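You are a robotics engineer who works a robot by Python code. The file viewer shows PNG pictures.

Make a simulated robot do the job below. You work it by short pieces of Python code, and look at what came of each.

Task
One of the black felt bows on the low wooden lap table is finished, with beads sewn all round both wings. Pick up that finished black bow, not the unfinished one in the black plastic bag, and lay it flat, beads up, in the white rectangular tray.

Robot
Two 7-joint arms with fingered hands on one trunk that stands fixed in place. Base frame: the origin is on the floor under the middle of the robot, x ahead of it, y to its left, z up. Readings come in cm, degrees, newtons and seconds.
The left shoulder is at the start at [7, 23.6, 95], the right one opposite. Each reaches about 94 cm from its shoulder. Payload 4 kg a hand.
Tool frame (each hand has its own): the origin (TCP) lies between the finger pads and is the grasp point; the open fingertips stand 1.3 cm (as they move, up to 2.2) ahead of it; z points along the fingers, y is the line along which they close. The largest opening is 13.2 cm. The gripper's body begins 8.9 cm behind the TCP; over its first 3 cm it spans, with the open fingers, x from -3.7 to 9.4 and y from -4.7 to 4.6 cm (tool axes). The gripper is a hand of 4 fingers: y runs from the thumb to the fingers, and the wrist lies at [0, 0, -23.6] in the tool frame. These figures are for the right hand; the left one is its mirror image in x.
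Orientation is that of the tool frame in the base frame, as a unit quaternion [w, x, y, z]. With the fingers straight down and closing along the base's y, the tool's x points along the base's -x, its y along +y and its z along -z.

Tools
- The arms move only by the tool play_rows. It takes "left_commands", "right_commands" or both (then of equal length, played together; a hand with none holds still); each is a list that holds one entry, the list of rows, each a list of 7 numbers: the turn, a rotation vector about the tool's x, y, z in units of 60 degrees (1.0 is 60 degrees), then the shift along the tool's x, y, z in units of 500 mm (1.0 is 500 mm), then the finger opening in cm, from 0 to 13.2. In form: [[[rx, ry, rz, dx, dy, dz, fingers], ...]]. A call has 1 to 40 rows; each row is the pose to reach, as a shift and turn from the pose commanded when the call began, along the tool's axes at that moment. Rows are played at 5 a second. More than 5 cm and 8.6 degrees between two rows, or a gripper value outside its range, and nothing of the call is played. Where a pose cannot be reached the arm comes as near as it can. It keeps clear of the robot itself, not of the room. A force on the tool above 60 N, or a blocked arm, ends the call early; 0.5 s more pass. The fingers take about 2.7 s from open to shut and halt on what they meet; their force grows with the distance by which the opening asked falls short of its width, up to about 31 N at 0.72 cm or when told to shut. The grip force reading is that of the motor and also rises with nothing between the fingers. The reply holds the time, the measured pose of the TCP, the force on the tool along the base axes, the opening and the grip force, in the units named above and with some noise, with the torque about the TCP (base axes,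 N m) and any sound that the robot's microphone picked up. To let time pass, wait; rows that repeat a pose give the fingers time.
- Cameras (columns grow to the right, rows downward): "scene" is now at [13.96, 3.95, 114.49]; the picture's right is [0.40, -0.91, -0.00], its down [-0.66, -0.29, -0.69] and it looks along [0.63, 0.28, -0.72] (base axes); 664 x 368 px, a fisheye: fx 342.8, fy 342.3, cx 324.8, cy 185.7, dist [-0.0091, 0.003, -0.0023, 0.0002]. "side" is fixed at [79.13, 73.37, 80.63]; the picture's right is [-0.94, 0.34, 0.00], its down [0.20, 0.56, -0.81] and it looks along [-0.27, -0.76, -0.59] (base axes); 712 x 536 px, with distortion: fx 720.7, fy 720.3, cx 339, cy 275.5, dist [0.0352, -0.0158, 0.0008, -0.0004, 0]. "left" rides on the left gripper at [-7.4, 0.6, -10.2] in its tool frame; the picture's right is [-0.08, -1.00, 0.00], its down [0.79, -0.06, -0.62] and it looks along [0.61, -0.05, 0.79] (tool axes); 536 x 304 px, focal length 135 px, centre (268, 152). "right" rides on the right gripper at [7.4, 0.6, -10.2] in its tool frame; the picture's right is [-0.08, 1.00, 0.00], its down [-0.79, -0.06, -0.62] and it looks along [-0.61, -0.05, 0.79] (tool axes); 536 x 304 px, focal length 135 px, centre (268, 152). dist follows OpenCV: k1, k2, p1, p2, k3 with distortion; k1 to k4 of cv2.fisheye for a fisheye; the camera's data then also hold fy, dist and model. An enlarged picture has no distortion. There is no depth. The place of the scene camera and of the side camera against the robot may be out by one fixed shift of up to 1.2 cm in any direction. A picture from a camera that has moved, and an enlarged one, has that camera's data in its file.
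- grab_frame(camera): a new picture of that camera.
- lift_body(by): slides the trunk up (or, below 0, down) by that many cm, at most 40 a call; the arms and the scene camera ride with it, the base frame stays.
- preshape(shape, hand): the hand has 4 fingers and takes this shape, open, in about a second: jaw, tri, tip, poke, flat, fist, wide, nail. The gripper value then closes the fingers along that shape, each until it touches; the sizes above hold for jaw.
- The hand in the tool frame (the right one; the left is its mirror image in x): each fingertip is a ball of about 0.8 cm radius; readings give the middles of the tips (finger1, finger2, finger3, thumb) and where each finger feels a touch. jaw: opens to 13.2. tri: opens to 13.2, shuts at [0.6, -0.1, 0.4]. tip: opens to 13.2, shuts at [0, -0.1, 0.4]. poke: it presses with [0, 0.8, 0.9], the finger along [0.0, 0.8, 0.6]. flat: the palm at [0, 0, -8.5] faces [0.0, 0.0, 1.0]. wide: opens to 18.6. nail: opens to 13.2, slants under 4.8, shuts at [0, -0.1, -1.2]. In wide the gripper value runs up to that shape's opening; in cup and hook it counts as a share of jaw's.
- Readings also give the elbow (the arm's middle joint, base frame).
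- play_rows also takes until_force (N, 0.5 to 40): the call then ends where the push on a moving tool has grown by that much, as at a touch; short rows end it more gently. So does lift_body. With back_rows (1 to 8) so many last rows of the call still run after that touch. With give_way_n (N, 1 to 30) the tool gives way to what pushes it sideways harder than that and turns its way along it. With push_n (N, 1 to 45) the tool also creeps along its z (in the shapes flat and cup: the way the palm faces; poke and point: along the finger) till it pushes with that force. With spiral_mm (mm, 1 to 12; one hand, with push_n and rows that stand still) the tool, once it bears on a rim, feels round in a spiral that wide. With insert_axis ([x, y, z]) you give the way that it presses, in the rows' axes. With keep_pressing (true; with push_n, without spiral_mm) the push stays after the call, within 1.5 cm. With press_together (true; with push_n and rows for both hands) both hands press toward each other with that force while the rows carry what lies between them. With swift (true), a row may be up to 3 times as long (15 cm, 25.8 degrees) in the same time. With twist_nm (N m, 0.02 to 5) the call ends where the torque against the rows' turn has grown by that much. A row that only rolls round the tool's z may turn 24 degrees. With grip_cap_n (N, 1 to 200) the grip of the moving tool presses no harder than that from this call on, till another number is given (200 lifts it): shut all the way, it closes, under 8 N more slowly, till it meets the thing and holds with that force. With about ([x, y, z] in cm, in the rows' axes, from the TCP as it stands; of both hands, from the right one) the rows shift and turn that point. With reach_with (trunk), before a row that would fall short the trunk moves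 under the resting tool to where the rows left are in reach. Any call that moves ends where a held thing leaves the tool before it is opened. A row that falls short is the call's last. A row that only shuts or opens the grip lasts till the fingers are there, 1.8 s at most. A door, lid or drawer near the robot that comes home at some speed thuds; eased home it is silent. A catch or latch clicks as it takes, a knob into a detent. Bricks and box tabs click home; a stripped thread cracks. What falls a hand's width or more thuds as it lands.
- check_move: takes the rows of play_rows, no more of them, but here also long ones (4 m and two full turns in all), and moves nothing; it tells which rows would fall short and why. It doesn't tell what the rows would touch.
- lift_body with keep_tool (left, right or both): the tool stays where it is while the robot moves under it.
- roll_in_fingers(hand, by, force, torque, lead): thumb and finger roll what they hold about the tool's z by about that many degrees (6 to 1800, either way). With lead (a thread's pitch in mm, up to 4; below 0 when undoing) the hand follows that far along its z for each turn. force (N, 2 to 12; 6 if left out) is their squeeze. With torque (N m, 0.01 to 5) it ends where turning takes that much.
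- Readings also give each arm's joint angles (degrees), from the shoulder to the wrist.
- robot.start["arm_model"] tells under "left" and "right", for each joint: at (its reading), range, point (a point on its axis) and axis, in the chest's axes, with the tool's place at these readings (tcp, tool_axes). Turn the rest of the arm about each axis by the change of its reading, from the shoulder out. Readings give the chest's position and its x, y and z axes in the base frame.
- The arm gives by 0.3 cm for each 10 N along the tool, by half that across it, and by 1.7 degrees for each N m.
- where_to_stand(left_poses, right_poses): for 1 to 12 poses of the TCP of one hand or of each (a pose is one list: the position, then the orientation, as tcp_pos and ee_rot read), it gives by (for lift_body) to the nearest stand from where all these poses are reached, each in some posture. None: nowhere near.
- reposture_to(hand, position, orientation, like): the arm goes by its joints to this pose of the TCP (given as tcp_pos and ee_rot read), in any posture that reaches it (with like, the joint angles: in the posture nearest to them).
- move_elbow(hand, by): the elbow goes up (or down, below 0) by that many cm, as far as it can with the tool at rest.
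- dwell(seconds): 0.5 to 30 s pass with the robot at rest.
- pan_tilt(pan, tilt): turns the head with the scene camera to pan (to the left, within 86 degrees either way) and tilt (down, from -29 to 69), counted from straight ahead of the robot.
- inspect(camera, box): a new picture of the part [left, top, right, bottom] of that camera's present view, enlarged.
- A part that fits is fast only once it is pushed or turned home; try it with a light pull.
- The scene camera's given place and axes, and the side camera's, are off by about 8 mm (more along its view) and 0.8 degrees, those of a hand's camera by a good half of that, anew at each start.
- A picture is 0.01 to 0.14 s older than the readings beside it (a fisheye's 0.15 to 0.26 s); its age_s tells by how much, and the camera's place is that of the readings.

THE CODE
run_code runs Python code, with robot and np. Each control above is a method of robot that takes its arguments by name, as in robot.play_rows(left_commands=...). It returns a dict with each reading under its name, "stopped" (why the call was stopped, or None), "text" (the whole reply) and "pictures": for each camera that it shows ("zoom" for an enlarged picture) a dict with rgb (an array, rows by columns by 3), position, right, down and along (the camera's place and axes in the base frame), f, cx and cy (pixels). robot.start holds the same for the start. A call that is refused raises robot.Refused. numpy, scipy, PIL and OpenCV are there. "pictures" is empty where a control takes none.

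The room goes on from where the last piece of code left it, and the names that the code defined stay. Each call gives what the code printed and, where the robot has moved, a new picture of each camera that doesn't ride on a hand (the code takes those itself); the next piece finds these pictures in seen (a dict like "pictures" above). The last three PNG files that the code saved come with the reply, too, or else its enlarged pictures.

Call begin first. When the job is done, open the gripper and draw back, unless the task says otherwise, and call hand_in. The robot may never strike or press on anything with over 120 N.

Request:
begin()

```text
The code runs in /workdir/runs/start0.
time: 0.0
left_tcp_pos: [40.43, 26.8, 43.62]
left_ee_rot: [-0.001, 0.0, 1.0, -0.001]
left_ft_force: [0.0, 0.1, 0.0]
left_wrist_torque: [0.04, 0.0, -0.02]
left_gripper_width: 13.19
left_grip_force: 0.1
left_shape: jaw
left_fingertips: [[-2.34, 7.38, 0.5], [-0.02, 7.46, 0.55], [2.38, 7.4, 0.54], [-0.01, -7.65, 0.42]]
left_joint angles: [-8.1, 5.0, -1.6, 114.4, 16.6, -106.8, 76.4]
left_elbow: [5.23, 26.4, 60.28]
right_tcp_pos: [40.55, -5.6, 45.48]
right_ee_rot: [0.001, 0.0, 1.0, 0.0]
right_ft_force: [0.0, -0.1, 0.2]
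right_wrist_torque: [-0.02, 0.04, -0.05]
right_gripper_width: 13.18
right_grip_force: 0.1
right_shape: jaw
right_fingertips: [[2.27, 7.42, 0.5], [-0.07, 7.43, 0.52], [-2.31, 7.42, 0.5], [0.03, -7.45, 0.38]]
right_joint angles: [-2.7, -8.0, -17.4, 108.8, -25.2, -110.2, -49.0]
right_elbow: [8.24, -17.74, 60.43]
trunk travel left (down, up): [-42.9, 51.1]
chest position: [0.21, 0.01, 94.89]
chest axes: [[1.0, 0.0002, -0.0018], [-0.0002, 1.0, -0.0006], [0.0018, 0.0006, 1.0]]
head pan, tilt: [23.9, 46.3]
at 0 s; pictures: scene, side
```

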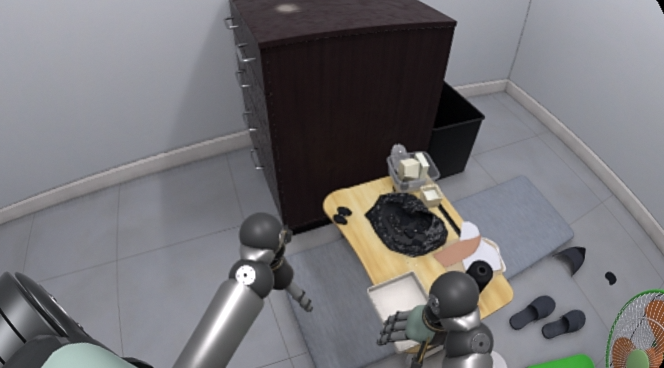

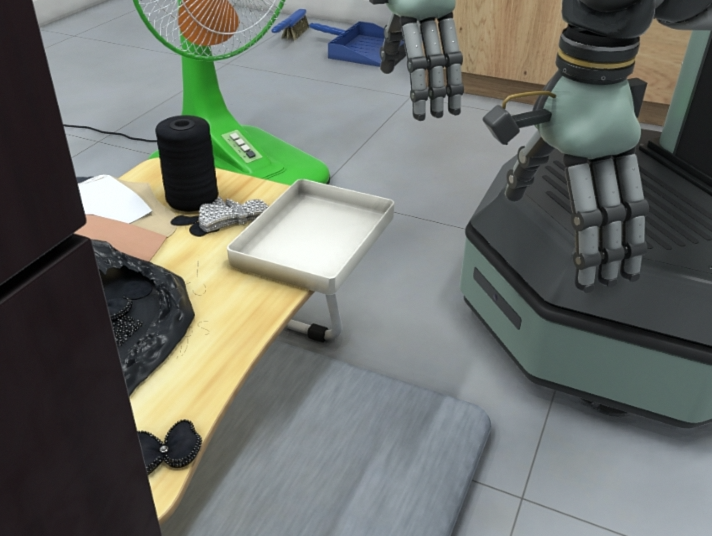

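```python
from PIL import Image
import cv2, json
print(robot.start.keys())
for k,v in robot.start['pictures'].items():
    print(k,{a:b for a,b in v.items() if a!='rgb'})
print(robot.start['arm_model'])
def save(p,name):
    Image.fromarray(p['rgb']).save(name)
r=robot.inspect(camera='side',box=[100,390,240,495]); save(r['pictures']['zoom'],'z1.png'); z1=r['pictures']['zoom']
print({a:b for a,b in z1.items() if a!='rgb'}, z1['rgb'].shape)
r=robot.inspect(camera='scene',box=[310,140,530,350]); save(r['pictures']['zoom'],'z2.png'); z2=r['pictures']['zoom']
r=robot.inspect(camera='side',box=[70,160,400,410]); save(r['pictures']['zoom'],'z3.png'); z3=r['pictures']['zoom']
```

```text
dict_keys(['stopped', 'text', 'time', 'left_tcp_pos', 'left_ee_rot', 'left_ft_force', 'left_wrist_torque', 'left_gripper_width', 'left_grip_force', 'left_shape', 'left_fingertips', 'left_joint angles', 'left_elbow', 'right_tcp_pos', 'right_ee_rot', 'right_ft_force', 'right_wrist_torque', 'right_gripper_width', 'right_grip_force', 'right_shape', 'right_fingertips', 'right_joint angles', 'right_elbow', 'trunk travel left (down, up)', 'chest position', 'chest axes', 'head pan, tilt', 'pictures', 'arm_model'])
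scene {'position': array([ 13.96,   3.95, 114.49]), 'right': array([ 4.048e-01, -9.144e-01, -2.000e-04]), 'down': array([-0.6628, -0.2933, -0.6889]), 'along': array([ 0.6299,  0.279 , -0.7248]), 'f': 342.8, 'cx': 324.8, 'cy': 185.7, 'fy': 342.3, 'dist': array([-0.0091,  0.003 , -0.0023,  0.0002]), 'model': 'fisheye', 'age_s': 0.205}
right {'position': array([33.34, -5.11, 55.6 ]), 'right': array([ 7.560e-02,  9.971e-01, -3.000e-04]), 'down': array([ 0.7854, -0.0594,  0.6162]), 'along': array([ 0.6144, -0.0469, -0.7876]), 'f': 135.2, 'cx': 268.0, 'cy': 152.0, 'age_s': 0.046}
left {'position': array([47.71, 27.43, 53.73]), 'right': array([ 0.0786, -0.9969,  0.0023]), 'down': array([-0.7845, -0.0605,  0.6171]), 'along': array([-0.6151, -0.0504, -0.7869]), 'f': 135.2, 'cx': 268.0, 'cy': 152.0, 'age_s': 0.039}
side {'position': array([79.13, 73.37, 80.63]), 'right': array([-0.9401,  0.3409,  0.    ]), 'down': array([ 0.2021,  0.5573, -0.8053]), 'along': array([-0.2745, -0.7571, -0.5928]), 'f': 720.7, 'cx': 339.0, 'cy': 275.5, 'fy': 720.3, 'dist': array([ 0.0352, -0.0158,  0.0008, -0.0004,  0.    ]), 'model': 'radial', 'age_s': 0.021}
{'left': {'at': [-8.07, 5.02, -1.6, 114.44, 16.58, -106.82, 76.4], 'range': [[-66.0, 170.0], [-23.0, 147.0], [-147.0, 147.0], [2.0, 144.0], [-84.0, 84.0], [-115.0, 115.0], [-172.0, 172.0]], 'point': [[6.83, 16.17, 0.05], [6.83, 23.49, 0.06], [5.39, 24.41, -10.23], [5.13, 26.46, -34.65], [32.87, 24.95, -29.82], [40.16, 26.72, -27.53], [40.18, 26.72, -33.03]], 'axis': [[0.0, -1.0, -0.0006], [0.9903, 0.0001, -0.1386], [0.1381, -0.0881, 0.9865], [-0.0397, -0.9957, -0.0833], [-0.2837, -0.0687, 0.9564], [0.2354, -0.9719, 0.0], [-0.0027, -0.0007, 1.0]], 'slides': [False, False, False, False, False, False, False], 'tcp': [40.23, 26.73, -51.16], 'tool_axes':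 [[-1.0, -0.0002, -0.0027], [-0.0002, 1.0, 0.0007], [0.0027, 0.0007, -1.0]]}, 'right': {'at': [-2.75, -7.97, -17.35, 108.77, -25.22, -110.25, -49.04], 'range': [[-66.0, 170.0], [-23.0, 147.0], [-147.0, 147.0], [2.0, 144.0], [-84.0, 84.0], [-115.0, 115.0], [-172.0, 172.0]], 'point': [[6.83, -16.29, 0.03], [6.83, -23.61, 0.02], [6.35, -22.16, -10.28], [8.24, -17.84, -34.34], [34.82, -10.55, -28.43], [40.37, -5.72, -25.7], [40.39, -5.72, -31.2]], 'axis': [[0.0, -1.0, -0.0006], [-0.9989, 0.0, 0.0461], [-0.0457, 0.1393, -0.9892], [0.2919, -0.9452, -0.1466], [0.2642, 0.227, -0.9374], [0.6558, -0.755, 0.002], [0.0031, 0.0, -1.0]], 'slides': [False, False, False, False, False, False, False], 'tcp': [40.45, -5.72, -49.34], 'tool_axes': [[-1.0, -0.0002, -0.0031], [-0.0002, 1.0, 0.0], [0.0031, 0.0, -1.0]]}}
{'position': array([79.13, 73.37, 80.63]), 'right': array([-0.9401,  0.3409,  0.    ]), 'down': array([ 0.2021,  0.5573, -0.8053]), 'along': array([-0.2745, -0.7571, -0.5928]), 'f': 3685.5, 'cx': 1215.8, 'cy': -580.9, 'age_s': 0.021} (539, 712, 3)
at 0 s; pictures: z1.png, z2.png, z3.png
```

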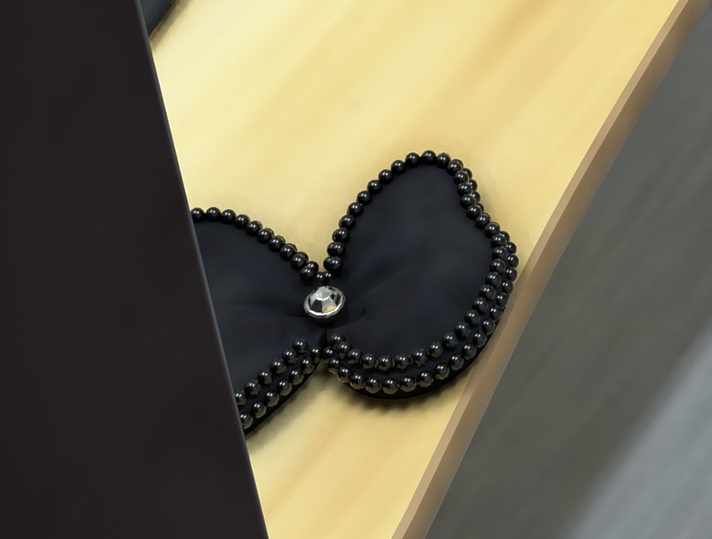

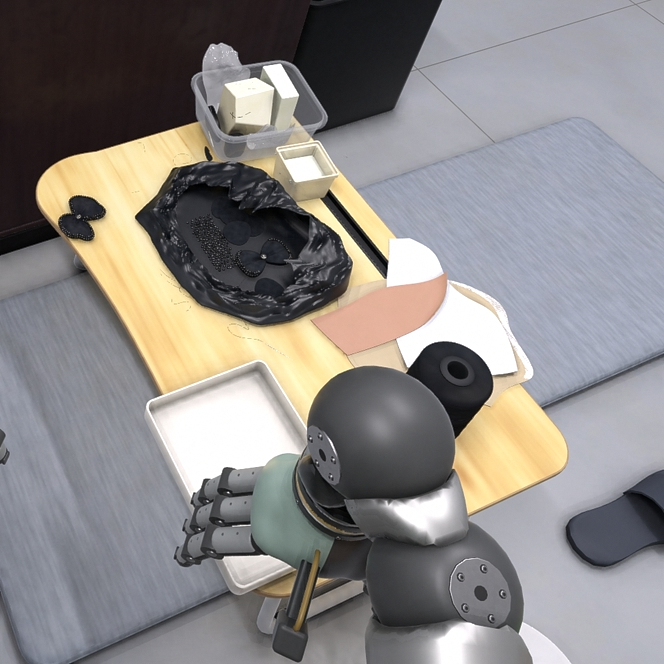

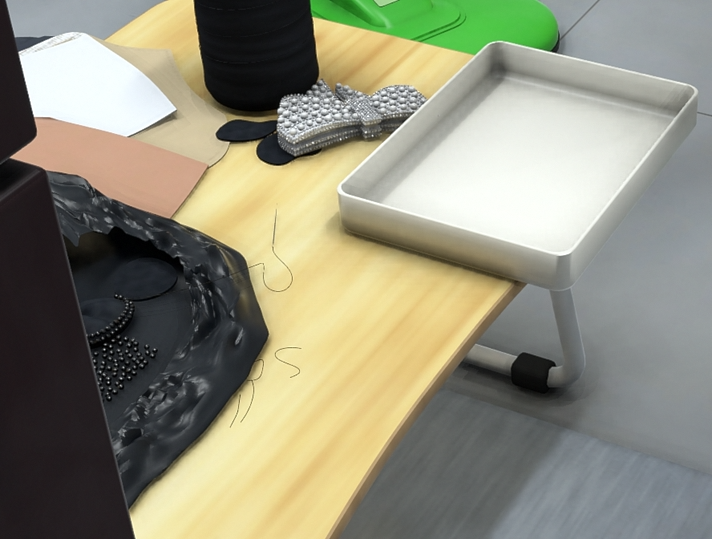

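```python
from scipy.spatial.transform import Rotation as R
def ray(p,u,v):
    f=p['f']; fy=p.get('fy',f)
    if 'dist' in p and p.get('model'):
        K=np.array([[f,0,p['cx']],[0,fy,p['cy']],[0,0,1.]])
        pt=np.array([[[u,v]]],float)
        if p['model']=='fisheye':
            x,y=cv2.fisheye.undistortPoints(pt,K,np.array(p['dist'],float))[0,0]
        else:
            x,y=cv2.undistortPoints(pt,K,np.array(p['dist'],float))[0,0]
    else:
        x=(u-p['cx'])/f; y=(v-p['cy'])/fy
    d=x*np.array(p['right'])+y*np.array(p['down'])+np.array(p['along'])
    return np.array(p['position'],float), d/np.linalg.norm(d)
def tri(*rays):
    A=np.zeros((3,3));b=np.zeros(3)
    for o,d in rays:
        M=np.eye(3)-np.outer(d,d);A+=M;b+=M@o
    P=np.linalg.solve(A,b)
    return P,[np.linalg.norm(np.cross(P-o,d)) for o,d in rays]
def onz(p,u,v,z):
    o,d=ray(p,u,v); return o+d*(z-o[2])/d[2]
def proj(p,P):
    d=np.array(P,float)-p['position']; c=np.array([d@p['right'],d@p['down'],d@p['along']])
    f=p['f']; fy=p.get('fy',f)
    if p.get('model'):
        K=np.array([[f,0,p['cx']],[0,fy,p['cy']],[0,0,1.]])
        if p['model']=='fisheye':
            return cv2.fisheye.projectPoints(c.reshape(1,1,3),np.zeros(3),np.zeros(3),K,np.array(p['dist'],float))[0].ravel()
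        return cv2.projectPoints(c.reshape(1,1,3),np.zeros(3),np.zeros(3),K,np.array(p['dist'],float))[0].ravel()
    return np.array([p['cx']+f*c[0]/c[2],p['cy']+fy*c[1]/c[2]])
np.set_printoptions(precision=2,suppress=True)
print('bow',tri(ray(z1,324,298),ray(z2,79,217)))
print('tray FL',tri(ray(z3,342,188),ray(z2,263,361)))
print('tray NL',tri(ray(z3,566,254),ray(z2,148,403)))
print('tray NR',tri(ray(z3,696,88),ray(z2,237,590)))
r=robot.inspect(camera='scene',box=[315,185,375,245]); z4=r['pictures']['zoom']; save(z4,'z1.png')
for c,n in (('left','z2.png'),('right','z3.png')):
    p=robot.grab_frame(camera=c)['pictures'][c]
    Image.fromarray(p['rgb']).resize((1072,608),Image.LANCZOS).save(n)
```

```text
bow (array([79.01, 26.67, 28.51]), [np.float64(0.26638247767569306), np.float64(0.26638247767567347)])
tray FL (array([66.6 , -0.46, 30.61]), [np.float64(0.1950877787538198), np.float64(0.1950877787538233)])
tray NL (array([56.62,  9.74, 30.52]), [np.float64(0.18207902702644985), np.float64(0.18207902702643985)])
tray NR (array([42.72, -3.95, 30.38]), [np.float64(0.49955808453519857), np.float64(0.49955808453519207)])
at 0 s; pictures: z1.png, z2.png, z3.png
```

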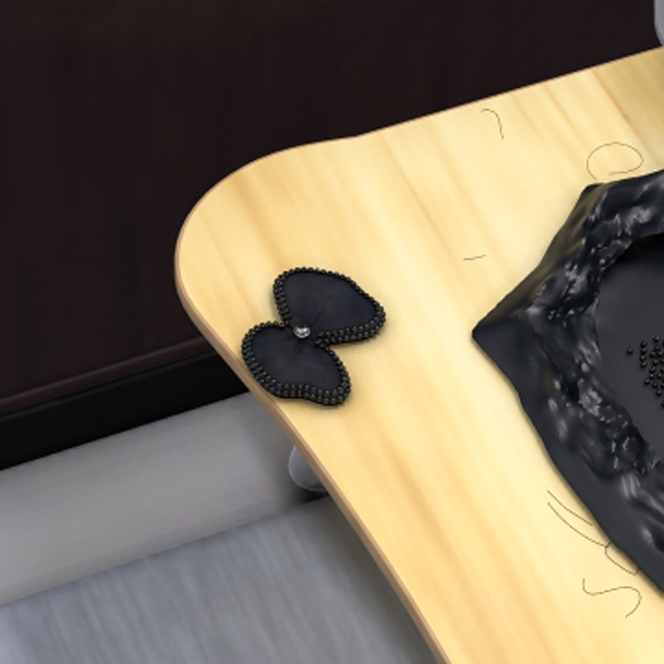

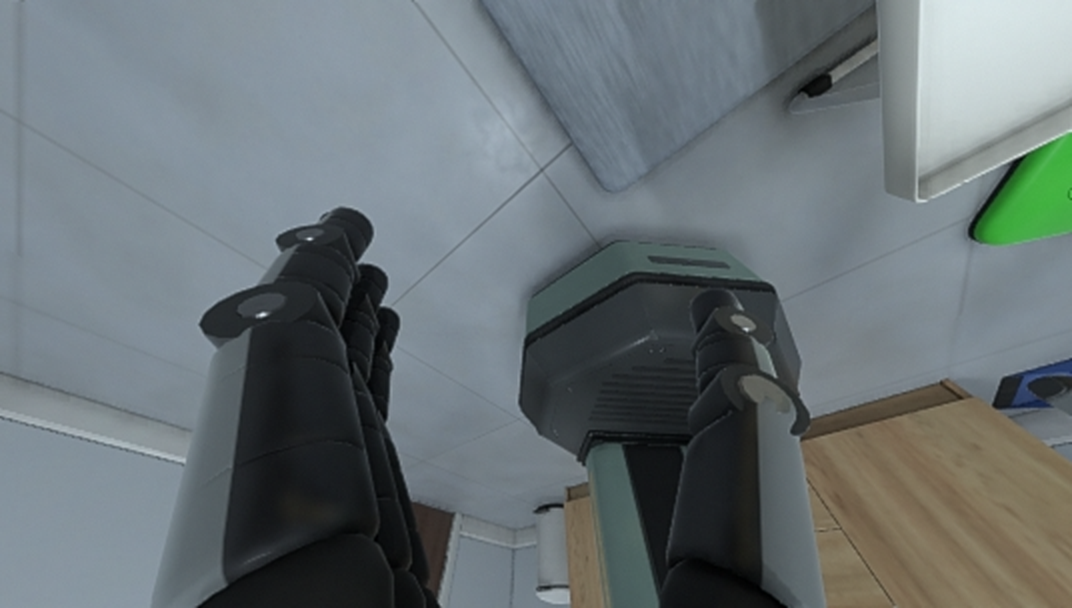

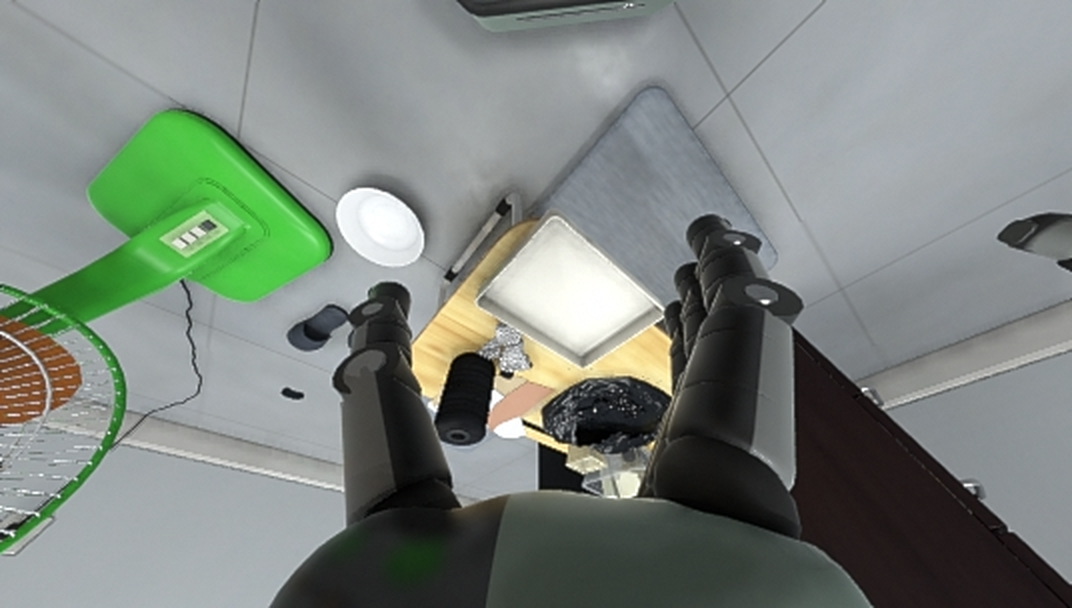

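```python
S=robot.start['pictures']['scene']; D=robot.start['pictures']['side']
print('cab bottom',onz(S,287,232,0), onz(S,326,219,0))
print('z4 cab bottom', onz(z4,0,468,0), onz(z4,250,392,0))
for z in (80,85,90,95): print(z,onz(S,262,45,z),onz(S,456,22,z))
for uv in [(36,0),(80,230),(160,536)]:
    o,d=ray(D,*uv); print(o,d, [ (o+d*t) for t in (20,25,30,35,40)])
print('table corner')
for uv in [(440,660),(330,490),(250,385),(180,290),(185,220),(240,168),(350,137),(660,48)]:
    print(uv,onz(z4,*uv,27.2))
print('bow outline')
for uv in [(302,330),(275,290),(300,268),(345,278),(385,315),(375,337),(325,345),(350,385),(335,405),(275,398),(243,355),(258,325),(285,325)]:
    print(uv,onz(z4,*uv,28.0))
print('bag', onz(z4,473,333,27.5), onz(z4,590,185,29))
r=robot.inspect(camera='scene',box=[200,0,500,260]); z5=r['pictures']['zoom']; 
Image.fromarray(np.clip((z5['rgb']/255.)**0.5*255,0,255).astype('uint8')).save('z1.png')
r=robot.inspect(camera='scene',box=[385,200,440,255]); z6=r['pictures']['zoom']; 
Image.fromarray(np.clip((z6['rgb']/255.)**0.7*255,0,255).astype('uint8')).save('z2.png')
```

```text
cab bottom [83.05 51.59  0.  ] [95.87 39.68  0.  ]
z4 cab bottom [84.35 46.38  0.  ] [94.95 35.6   0.  ]
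80 [83.17 52.29 80.  ] [131.14   7.69  80.  ]
85 [73.14 45.28 85.  ] [114.15   7.15  85.  ]
90 [63.1  38.27 90.  ] [97.17  6.61 90.  ]
95 [53.07 31.26 95.  ] [80.18  6.06 95.  ]
[79.13 73.37 80.63] [ 0.04 -0.97 -0.25] [array([79.83, 54.02, 75.62]), array([80.01, 49.18, 74.37]), array([80.18, 44.35, 73.12]), array([80.36, 39.51, 71.86]), array([80.54, 34.67, 70.61])]
[79.13 73.37 80.63] [ 0.05 -0.86 -0.51] [array([80.05, 56.19, 70.44]), array([80.28, 51.89, 67.89]), array([80.51, 47.59, 65.34]), array([80.74, 43.3 , 62.8 ]), array([80.97, 39.  , 60.25])]
[79.13 73.37 80.63] [ 0.03 -0.59 -0.81] [array([79.68, 61.61, 64.46]), array([79.82, 58.68, 60.42]), array([79.95, 55.74, 56.37]), array([80.09, 52.8 , 52.33]), array([80.23, 49.86, 48.29])]
table corner
(440, 660) [66.4  15.88 27.2 ]
(330, 490) [72.29 22.95 27.2 ]
(250, 385) [76.06 28.23 27.2 ]
(180, 290) [79.76 33.25 27.2 ]
(185, 220) [83.72 34.75 27.2 ]
(240, 168) [87.79 33.68 27.2 ]
(350, 137) [91.8  29.62 27.2 ]
(660, 48) [103.74  17.67  27.2 ]
bow outline
(302, 330) [79.25 27.08 28.  ]
(275, 290) [80.89 29.06 28.  ]
(300, 268) [82.55 28.51 28.  ]
(345, 278) [82.83 26.42 28.  ]
(385, 315) [81.55 24.   28.  ]
(375, 337) [80.2  23.96 28.  ]
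(325, 345) [78.88 25.83 28.  ]
(350, 385) [77.26 24.01 28.  ]
(335, 405) [75.98 24.22 28.  ]
(275, 398) [75.28 26.74 28.  ]
(243, 355) [76.89 28.93 28.  ]
(258, 325) [78.72 28.98 28.  ]
(285, 325) [79.21 27.88 28.  ]
bag [82.56 20.15 27.5 ] [91.86 17.81 29.  ]
at 0 s; pictures: z1.png, z2.png
```

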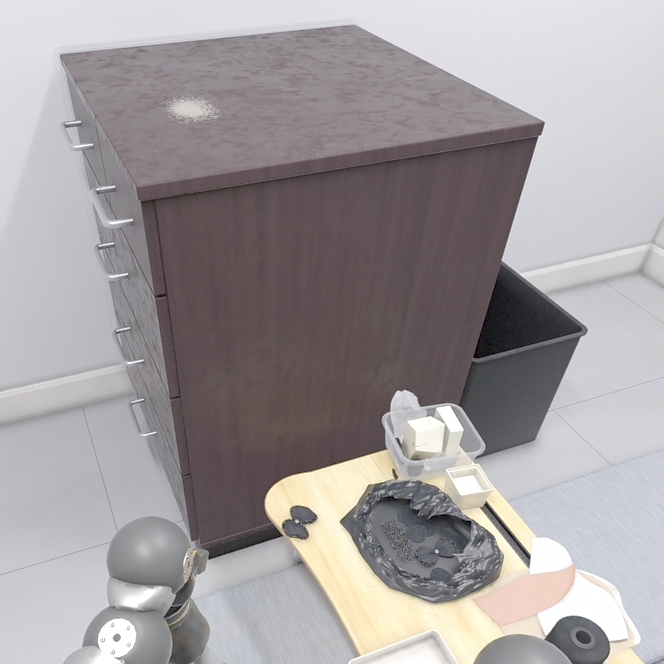

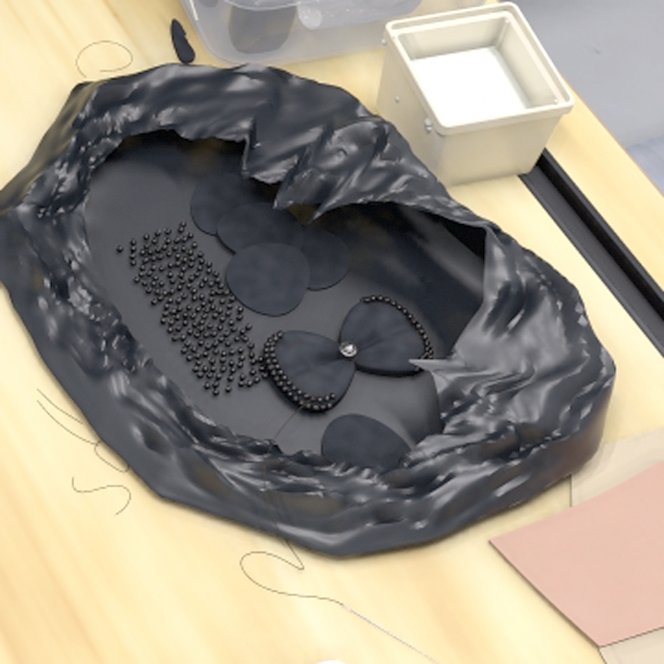

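```python
def quat(Rm):
    q=Rm.as_quat(); return [float(q[3]),float(q[0]),float(q[1]),float(q[2])]
def rot(q): return R.from_quat([q[1],q[2],q[3],q[0]])
R0=rot([0,0,1,0])
def ori(yaw=0,tilt=0,roll=0):
    # tilt>0: fingers point forward (wrist back)
    return R.from_euler('z',yaw,degrees=True)*R.from_euler('y',-tilt,degrees=True)*R.from_euler('x',roll,degrees=True)*R0
print(ori(0,20).as_matrix())
for t in (0,10,15,20,25,30,40):
    r=robot.where_to_stand(left_poses=[[79,26.8,28.2]+quat(ori(0,t)),[77,26.8,38]+quat(ori(0,t))])
    print(t,r['text'])
Rr=robot.start['pictures']['right']
print('fan base',onz(D,240,160,3),onz(Rr,105,100,3))
print('fan hub',tri(ray(D,208,15),ray(S,645,355)))
print('fan rim',tri(ray(D,208,60),ray(Rr,62,190)))
print('spool',tri(ray(D,182,123),ray(z2,456,370)))
print('tray FR', onz(z3,495,42,30.5))
```

```text
[[-0.94  0.    0.34]
 [ 0.    1.    0.  ]
 [-0.34  0.   -0.94]]
0 by: None
10 by: None
15 by: -40.0
20 by: -40.0
25 by: -40.0
30 by: -40.0
40 by: -40.0
fan base [ 49.35 -76.11   3.  ] [ 44.7  -68.08   3.  ]
fan hub (array([ 54.14, -78.63,  37.12]), [np.float64(2.075024181600946), np.float64(2.075024181600925)])
fan rim (array([ 57.31, -57.64,  34.47]), [np.float64(0.7052691946336562), np.float64(0.7052691946336505)])
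spool (array([ 67.96, -17.87,  39.67]), [np.float64(0.3996206994195902), np.float64(0.39962069941957873)])
tray FR [ 53.24 -14.35  30.5 ]
at 0 s; pictures: scene, side
```

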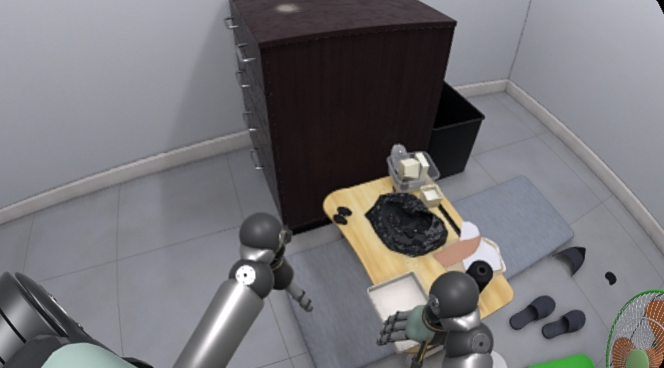

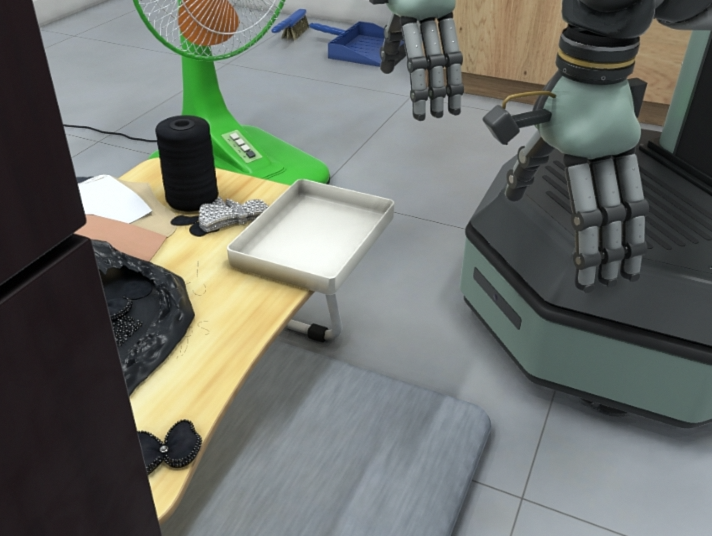

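```python
state={'r':robot.start}
def upd(r):
    if 'left_tcp_pos' in r: state['r']=r
    return r
def pose(h):
    r=state['r']; return np.array(r[h+'_tcp_pos'],float), rot(r[h+'_ee_rot'])
def rows_to(h,P=None,Rt=None,g=None,step=3.0,astep=6.0,n=None,hold=0):
    p0,r0=pose(h)
    P=p0 if P is None else np.array(P,float); Rt=r0 if Rt is None else Rt
    d=r0.inv().apply(P-p0); rv=(r0.inv()*Rt).as_rotvec(degrees=True)
    if n is None: n=int(max(1,np.ceil(np.linalg.norm(d)/step),np.ceil(np.linalg.norm(rv)/astep)))
    if g is None: g=grip[h]
    rows=[[float(x) for x in rv*(i/n)/60]+[float(x) for x in d*(i/n)/50]+[float(g)] for i in range(1,n+1)]
    return rows+[rows[-1]]*hold
grip={'left':13.2,'right':13.2}
def show(r,h='left'):
    print('stopped:',r.get('stopped'))
    for k in ('tcp_pos','ee_rot','ft_force','wrist_torque','gripper_width','grip_force','fingertips','joint angles','elbow'):
        print(' ',h,k,r.get(h+'_'+k))
    print('  chest',r.get('chest position'),'t',r.get('time'))
def move(h,P=None,Rt=None,g=None,step=3.0,astep=6.0,n=None,hold=0,**kw):
    if g is not None: grip[h]=g
    rows=rows_to(h,P,Rt,g,step,astep,n,hold)
    return upd(robot.play_rows(**{h+'_commands':[rows]},**kw))
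rl=rows_to('left',[62,27,84],ori(0,35),n=20)
rr=rows_to('right',[64,-28,90],ori(0,55),n=20)
print(robot.check_move(left_commands=[rl],right_commands=[rr])['text'])
```

```text
left hand would fall short: row 6, 7, 8, 9, 10, 11, 12, 13, 14, 15, 16, 17, 18, 19, 20 (row 6: joint 6 at its end (1 is at the shoulder); short by 0.3 cm and 0.0 degrees; another posture of the arm reaches the last pose; with reach_with the robot looks for a place from which the rows are in reach)
right hand would fall short: row 8, 9, 10, 11, 12, 13, 14 (row 8: joint 6 at its end (1 is at the shoulder); short by 2.0 cm and 2.0 degrees; another posture of the arm reaches the last pose; with reach_with the robot looks for a place from which the rows are in reach)
left fingertips at the last pose, as now bent (base frame): [[64.0, 34.3, 85.0], [62.1, 34.3, 83.7], [60.2, 34.3, 82.4], [62.1, 19.3, 83.7]]
right fingertips at the last pose, as now bent (base frame): [[63.2, -20.7, 87.8], [64.5, -20.7, 89.7], [65.8, -20.7, 91.6], [64.4, -35.6, 89.8]]
at 0 s; pictures: scene, side
```

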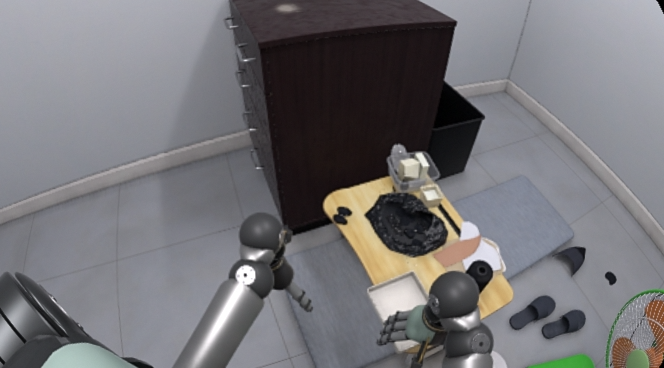

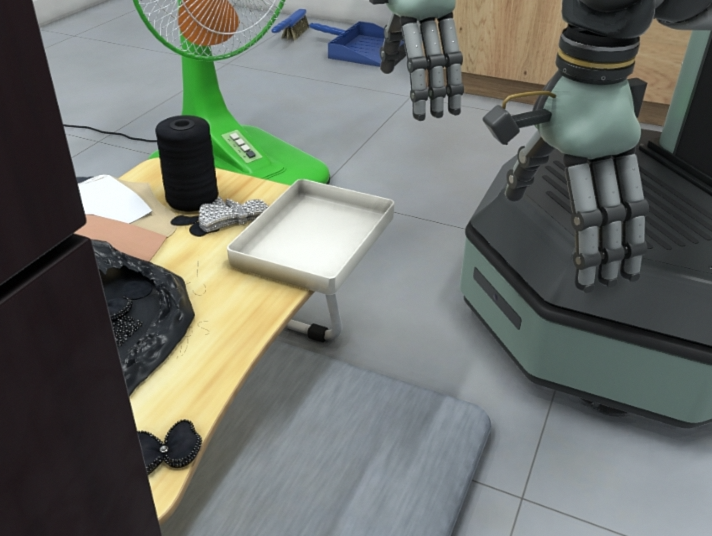

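```python
for L,tl,Rp,tr in [([68,25,80],50,[70,-28,88],75),([70,24,78],45,[72,-26,86],70)]:
    rl=rows_to('left',L,ori(0,tl),n=24)
    rr=rows_to('right',Rp,ori(0,tr),n=24)
    print(robot.check_move(left_commands=[rl],right_commands=[rr])['text'])
```

```text
every row is in reach
left fingertips at the last pose, as now bent (base frame): [[69.7, 32.3, 81.5], [68.2, 32.3, 79.8], [66.7, 32.3, 78.0], [68.2, 17.3, 79.8]]
right fingertips at the last pose, as now bent (base frame): [[70.0, -20.7, 85.6], [70.6, -20.7, 87.8], [71.2, -20.7, 90.1], [70.5, -35.6, 87.9]]
every row is in reach
left fingertips at the last pose, as now bent (base frame): [[71.8, 31.3, 79.4], [70.2, 31.3, 77.7], [68.6, 31.3, 76.1], [70.1, 16.3, 77.8]]
right fingertips at the last pose, as now bent (base frame): [[71.8, -18.7, 83.6], [72.6, -18.7, 85.8], [73.3, -18.7, 88.0], [72.5, -33.6, 85.8]]
at 0 s; pictures: scene, side
```

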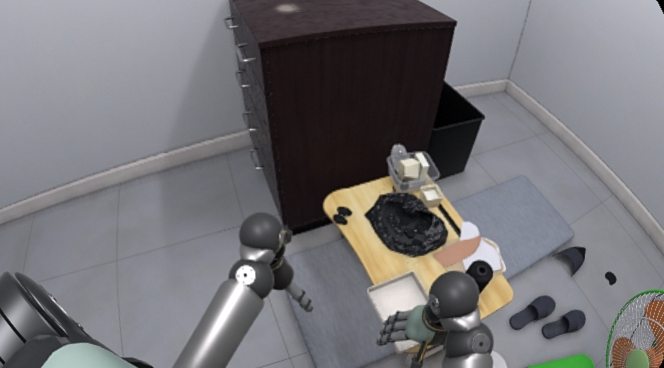

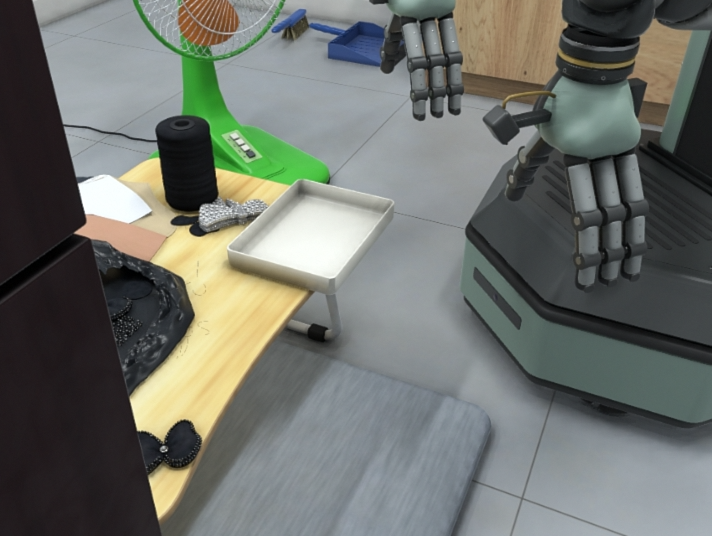

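```python
rl=rows_to('left',[68,25,80],ori(0,50),n=24)
rr=rows_to('right',[70,-28,88],ori(0,75),n=24)
r=upd(robot.play_rows(left_commands=[rl],right_commands=[rr]))
show(r,'left');show(r,'right')
```

```text
stopped: None
  left tcp_pos [67.84, 24.86, 80.0]
  left ee_rot [0.424, 0.0, 0.906, 0.001]
  left ft_force [-0.6, -0.1, 0.3]
  left wrist_torque [0.01, 0.0, 0.01]
  left gripper_width 13.19
  left grip_force 0.0
  left fingertips [[-2.34, 7.38, 0.5], [-0.02, 7.46, 0.55], [2.38, 7.4, 0.54], [-0.01, -7.65, 0.42]]
  left joint angles [31.4, 3.8, -3.8, 116.4, 16.9, -97.5, 78.0]
  left elbow [27.84, 25.56, 66.8]
  chest [0.31, -0.01, 94.95] t 5.9
stopped: None
  right tcp_pos [70.09, -28.09, 87.9]
  right ee_rot [0.609, 0.0, 0.794, -0.002]
  right ft_force [-0.1, 1.7, 0.3]
  right wrist_torque [-0.01, -0.03, 0.03]
  right gripper_width 13.18
  right grip_force 0.0
  right fingertips [[2.27, 7.42, 0.5], [-0.07, 7.43, 0.52], [-2.31, 7.42, 0.5], [0.03, -7.45, 0.38]]
  right joint angles [29.4, -6.0, 16.8, 120.7, -27.7, -73.4, -79.5]
  right elbow [26.66, -20.71, 66.02]
  chest [0.31, -0.01, 94.95] t 5.9
at 6 s; pictures: scene, side
```

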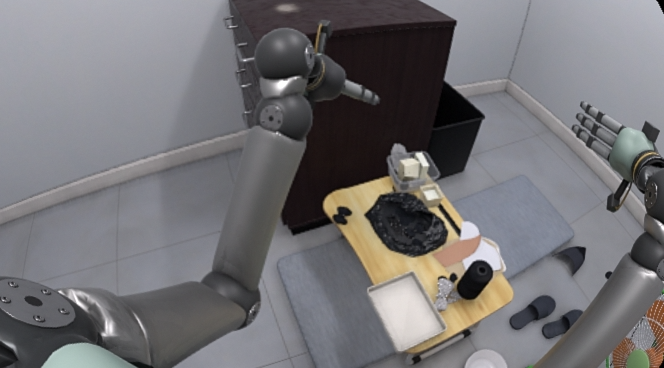

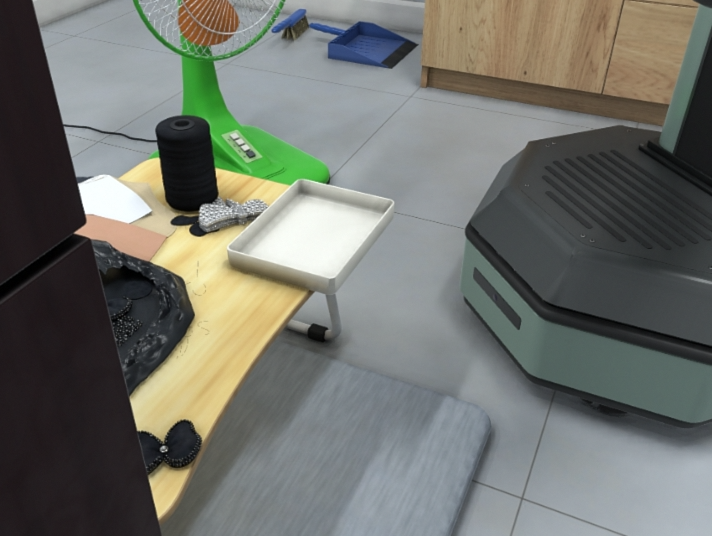

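```python
ref=dict(seen)
r=robot.inspect(camera='scene',box=[350,255,470,365]); zt=r['pictures']['zoom']; save(zt,'z1.png')
r=upd(robot.lift_body(by=-22)); show(r,'left'); show(r,'right')
print(r['text'][-400:])
```

```text
stopped: None
  left tcp_pos [67.81, 24.89, 58.19]
  left ee_rot [0.424, 0.0, 0.906, 0.001]
  left ft_force [-0.6, 0.1, -0.9]
  left wrist_torque [0.03, -0.01, -0.03]
  left gripper_width 13.19
  left grip_force 0.1
  left fingertips [[-2.34, 7.38, 0.5], [-0.02, 7.46, 0.55], [2.38, 7.4, 0.54], [-0.01, -7.65, 0.42]]
  left joint angles [31.4, 3.5, -3.4, 116.5, 15.5, -97.7, 78.9]
  left elbow [27.75, 25.5, 44.82]
  chest [0.36, 0.02, 72.86] t 9.1
stopped: None
  right tcp_pos [69.88, -28.12, 66.14]
  right ee_rot [0.608, -0.001, 0.794, -0.002]
  right ft_force [-0.4, 0.2, -1.0]
  right wrist_torque [0.0, 0.01, -0.01]
  right gripper_width 13.18
  right grip_force 0.1
  right fingertips [[2.27, 7.42, 0.5], [-0.07, 7.43, 0.52], [-2.31, 7.42, 0.5], [0.03, -7.45, 0.38]]
  right joint angles [29.8, -6.2, 16.7, 120.5, -27.2, -73.6, -80.2]
  right elbow [26.64, -20.88, 44.31]
  chest [0.36, 0.02, 72.86] t 9.1

right_shape: jaw
right_fingertips: [[2.27, 7.42, 0.5], [-0.07, 7.43, 0.52], [-2.31, 7.42, 0.5], [0.03, -7.45, 0.38]]
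right_joint angles: [29.8, -6.2, 16.7, 120.5, -27.2, -73.6, -80.2]
right_elbow: [26.64, -20.88, 44.31]
trunk travel left (down, up): [-20.9, 73.1]
chest position: [0.36, 0.02, 72.86]
chest axes: [[1.0, 0.0, -0.0034], [0.0, 1.0, 0.0], [0.0034, 0.0, 1.0]]
head pan, tilt: [23.9, 46.3]
at 9 s; pictures: scene, side, z1.png
```

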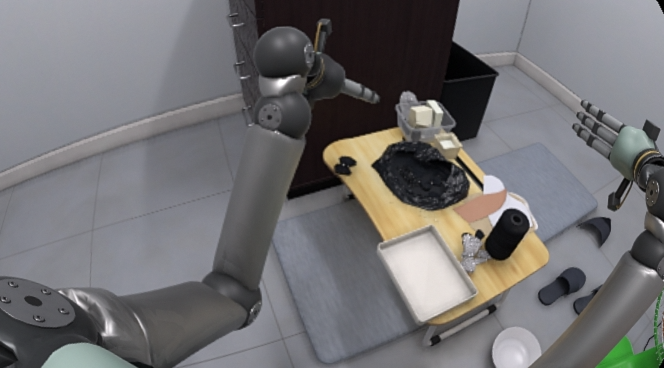

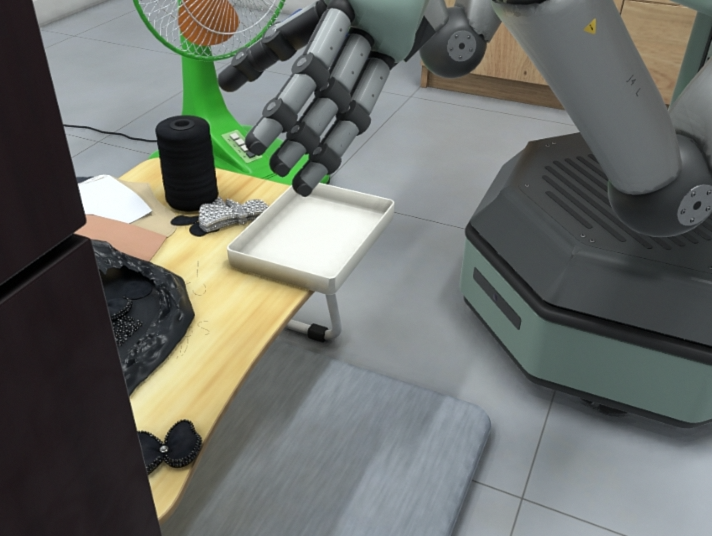

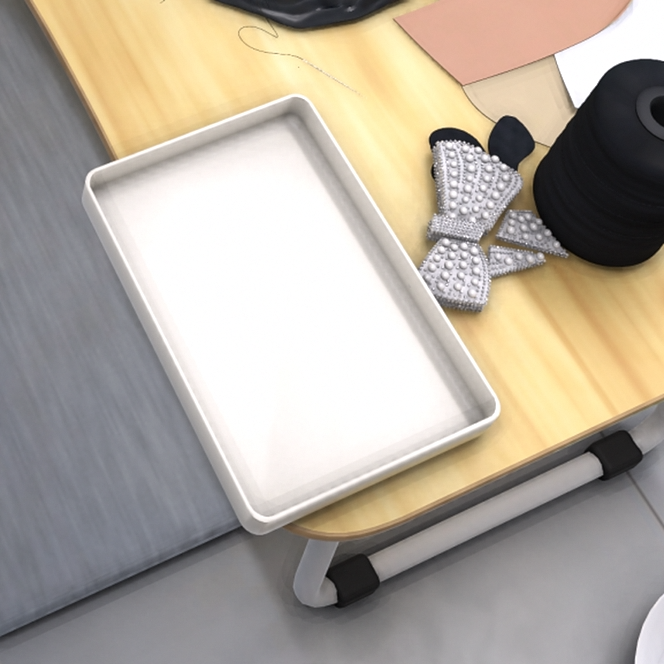

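```python
Lp=robot.start['pictures']['left']
print('base corners',tri(ray(D,466,232),ray(Lp,709/2,246/2)), tri(ray(D,540,303),ray(Lp,620/2,278/2)))
print(tri(ray(D,588,240),ray(Lp,655/2,345/2)))
for sh in ('nail','tip'):
    r=upd(robot.preshape(shape=sh,hand='left')); print(sh,r['left_fingertips'],r['left_gripper_width'])
    for g in (6,4,2):
        r=move('left',g=g,hold=2); print(g,r['left_fingertips'],r['left_gripper_width'])
    z=robot.inspect(camera='side',box=[180,0,440,200])['pictures']['zoom']; save(z,'z_%s.png'%sh)
```

```text
base corners (array([40.69, 13.33, 35.42]), [np.float64(1.0910114867222624), np.float64(1.0910114867222693)]) (array([30.05, 14.7 , 23.61]), [np.float64(0.6349763615680268), np.float64(0.6349763615680246)])
(array([18.87,  7.04, 25.5 ]), [np.float64(0.23086919655678595), np.float64(0.23086919655678723)])
nail [[-2.33, 9.97, -1.03], [-0.02, 7.46, 0.55], [2.3, 9.98, -0.98], [-0.07, -7.59, 0.27]] 13.2
6 [[-2.32, 10.25, -1.21], [-0.07, 3.67, -0.32], [2.38, 10.26, -1.21], [0.02, -3.82, -0.52]] 5.88
4 [[-2.32, 10.25, -1.21], [0.01, 2.83, -1.02], [2.38, 10.26, -1.21], [0.11, -2.98, -1.24]] 3.98
2 [[-2.33, 10.3, -1.23], [0.04, 1.84, -1.14], [2.31, 10.26, -1.29], [0.01, -1.99, -1.15]] 1.96
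tip [[-2.33, 10.3, -1.23], [-0.09, 7.26, 0.62], [2.31, 10.26, -1.29], [0.01, -7.33, 0.45]] 13.17
6 [[-2.37, 10.29, -1.13], [-0.06, 3.79, 0.46], [2.25, 10.12, -1.12], [0.02, -3.95, 0.39]] 6.01
4 [[-2.26, 10.02, -1.02], [0.03, 2.74, 0.46], [2.31, 10.04, -1.07], [-0.03, -3.05, 0.4]] 3.94
2 [[-2.29, 10.13, -1.14], [0.02, 1.93, 0.44], [2.3, 10.1, -1.09], [-0.03, -1.91, 0.3]] 2.01
at 22 s; pictures: scene, side, z_nail.png, z_tip.png
```

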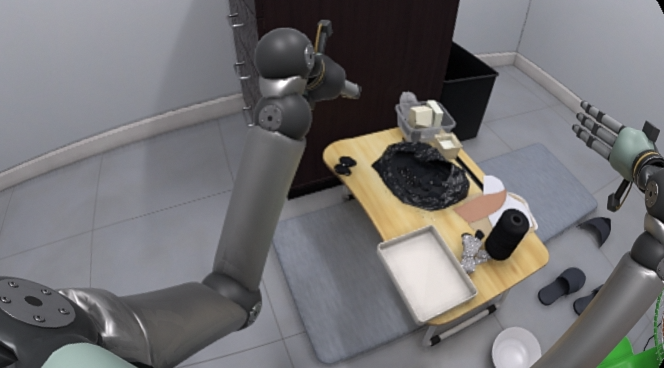

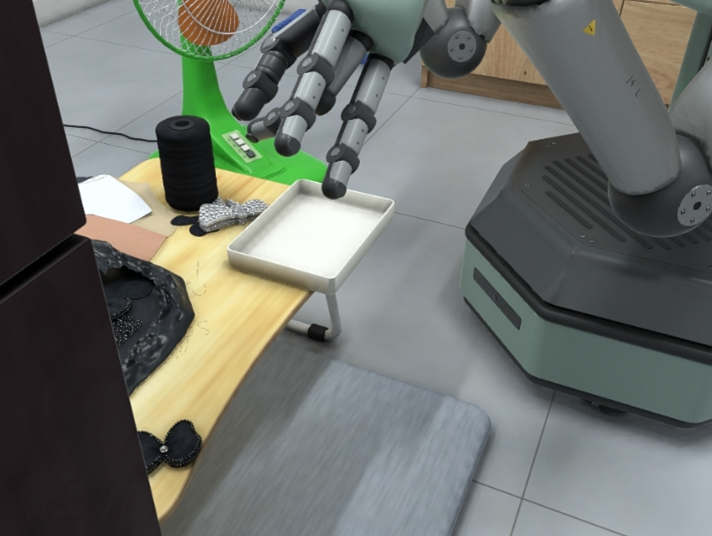

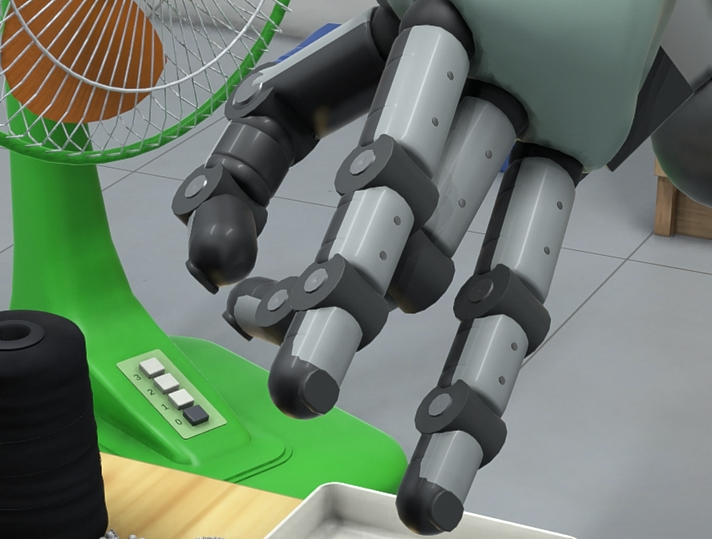

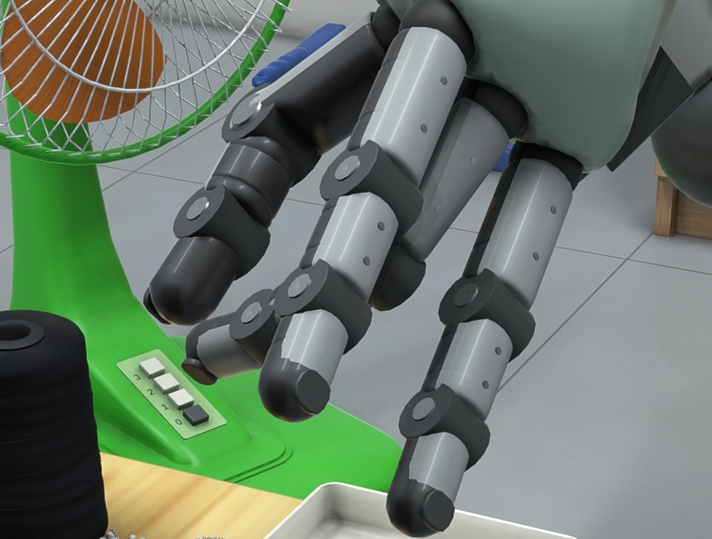

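```python
grip['left']=5.0
rl=rows_to('left',[75,25,60],ori(0,35),n=12)
rr=rows_to('right',[83,-28,73],ori(0,70),n=12)
t=robot.check_move(left_commands=[rl],right_commands=[rr])['text']; print(t)
if t.startswith('every'):
    r=upd(robot.play_rows(left_commands=[rl],right_commands=[rr]))
    show(r,'left');show(r,'right')
```

```text
every row is in reach
left fingertips at the last pose, as now bent (base frame): [[76.3, 35.2, 62.2], [75.4, 26.9, 59.6], [72.6, 35.2, 59.6], [75.2, 23.2, 59.8]]
right fingertips at the last pose, as now bent (base frame): [[82.7, -20.6, 70.8], [83.4, -20.6, 72.9], [84.2, -20.6, 75.1], [83.4, -35.5, 72.9]]
stopped: None
  left tcp_pos [75.05, 25.23, 59.99]
  left ee_rot [0.301, 0.0, 0.954, -0.002]
  left ft_force [0.1, -1.3, -0.1]
  left wrist_torque [0.01, 0.0, 0.02]
  left gripper_width 4.93
  left grip_force 0.0
  left fingertips [[-2.26, 10.14, -1.04], [0.04, 3.25, 0.51], [2.32, 10.07, -0.92], [-0.02, -3.48, 0.29]]
  left joint angles [51.7, 2.9, -3.3, 89.2, 14.1, -105.9, 78.9]
  left elbow [36.23, 25.03, 53.63]
  chest [0.37, 0.1, 72.94] t 25.6
stopped: None
  right tcp_pos [82.91, -27.9, 73.08]
  right ee_rot [0.573, 0.0, 0.819, 0.002]
  right ft_force [0.0, 0.7, -0.1]
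  right wrist_torque [0.02, 0.01, -0.02]
  right gripper_width 13.18
  right grip_force 0.0
  right fingertips [[2.27, 7.42, 0.5], [-0.07, 7.43, 0.52], [-2.31, 7.42, 0.5], [0.03, -7.45, 0.38]]
  right joint angles [53.7, 3.8, 6.6, 89.5, -19.1, -72.7, -76.8]
  right elbow [36.81, -26.24, 55.02]
  chest [0.37, 0.1, 72.94] t 25.6
at 26 s; pictures: scene, side
```

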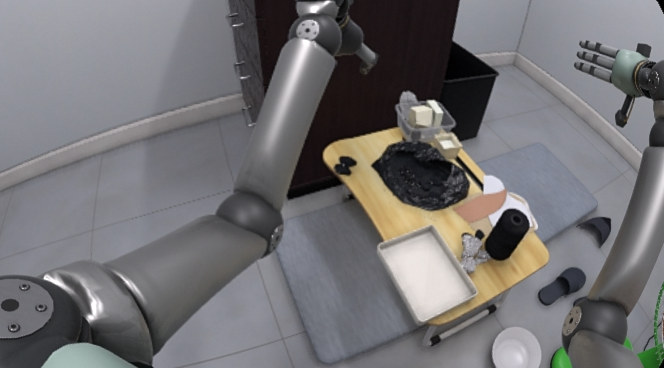

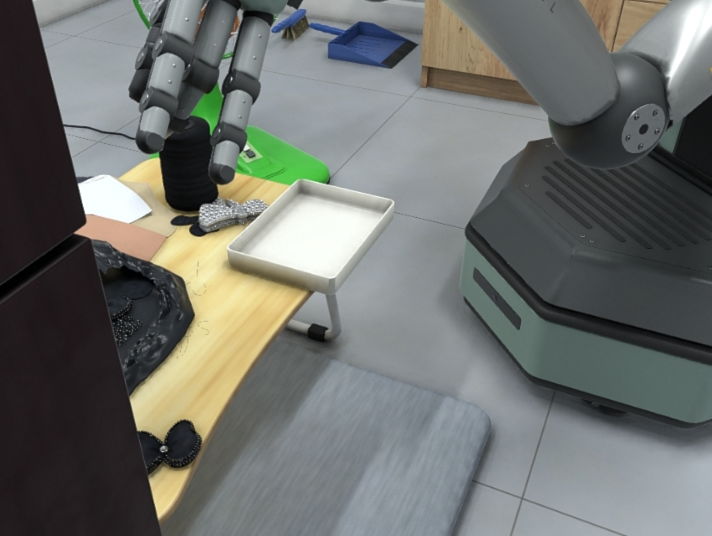

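```python
r=upd(robot.lift_body(by=-17)); show(r,'left'); show(r,'right')
def handpic(name='h.png',h='left'):
    p=robot.grab_frame(camera=h)['pictures'][h]
    Image.fromarray(p['rgb']).resize((1072,608),Image.LANCZOS).save(name); return p
def zoom_at(cam,P,half,name,gamma=1.0):
    p=robot.grab_frame(camera=cam)['pictures'][cam]
    u,v=proj(p,P); H,W=p['rgb'].shape[:2]
    hx,hy=(half,half) if np.isscalar(half) else half
    box=[int(max(0,u-hx)),int(max(0,v-hy)),int(min(W,u+hx)),int(min(H,v+hy))]
    z=robot.inspect(camera=cam,box=box)['pictures']['zoom']
    Image.fromarray(np.clip((z['rgb']/255.)**gamma*255,0,255).astype('uint8')).save(name)
    return z
h1=handpic('z1.png')
B=np.array([79,26.7,28.3])
zs2=zoom_at('scene',B,30,'z2.png',0.8)
zh1=zoom_at('left',B,40,'z3.png',0.8)
```

```text
stopped: None
  left tcp_pos [75.06, 25.15, 43.07]
  left ee_rot [0.301, -0.001, 0.954, -0.002]
  left ft_force [-0.2, -1.2, 0.2]
  left wrist_torque [-0.01, 0.02, -0.03]
  left gripper_width 4.93
  left grip_force 0.0
  left fingertips [[-2.26, 10.14, -1.04], [0.04, 3.25, 0.51], [2.32, 10.07, -0.92], [-0.02, -3.48, 0.29]]
  left joint angles [51.6, 3.1, -3.6, 89.2, 15.1, -105.8, 78.2]
  left elbow [35.83, 25.25, 37.06]
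  chest [0.23, 0.0, 56.05] t 28.3
stopped: None
  right tcp_pos [82.95, -28.06, 56.19]
  right ee_rot [0.573, 0.0, 0.819, 0.002]
  right ft_force [1.2, 0.0, 0.2]
  right wrist_torque [0.01, 0.01, 0.01]
  right gripper_width 13.18
  right grip_force 0.1
  right fingertips [[2.27, 7.42, 0.5], [-0.07, 7.43, 0.52], [-2.31, 7.42, 0.5], [0.03, -7.45, 0.38]]
  right joint angles [53.6, 3.6, 6.5, 89.5, -18.1, -72.5, -77.8]
  right elbow [36.76, -26.32, 38.1]
  chest [0.23, 0.0, 56.05] t 28.3
at 28 s; pictures: scene, side, z1.png, z2.png, z3.png
```

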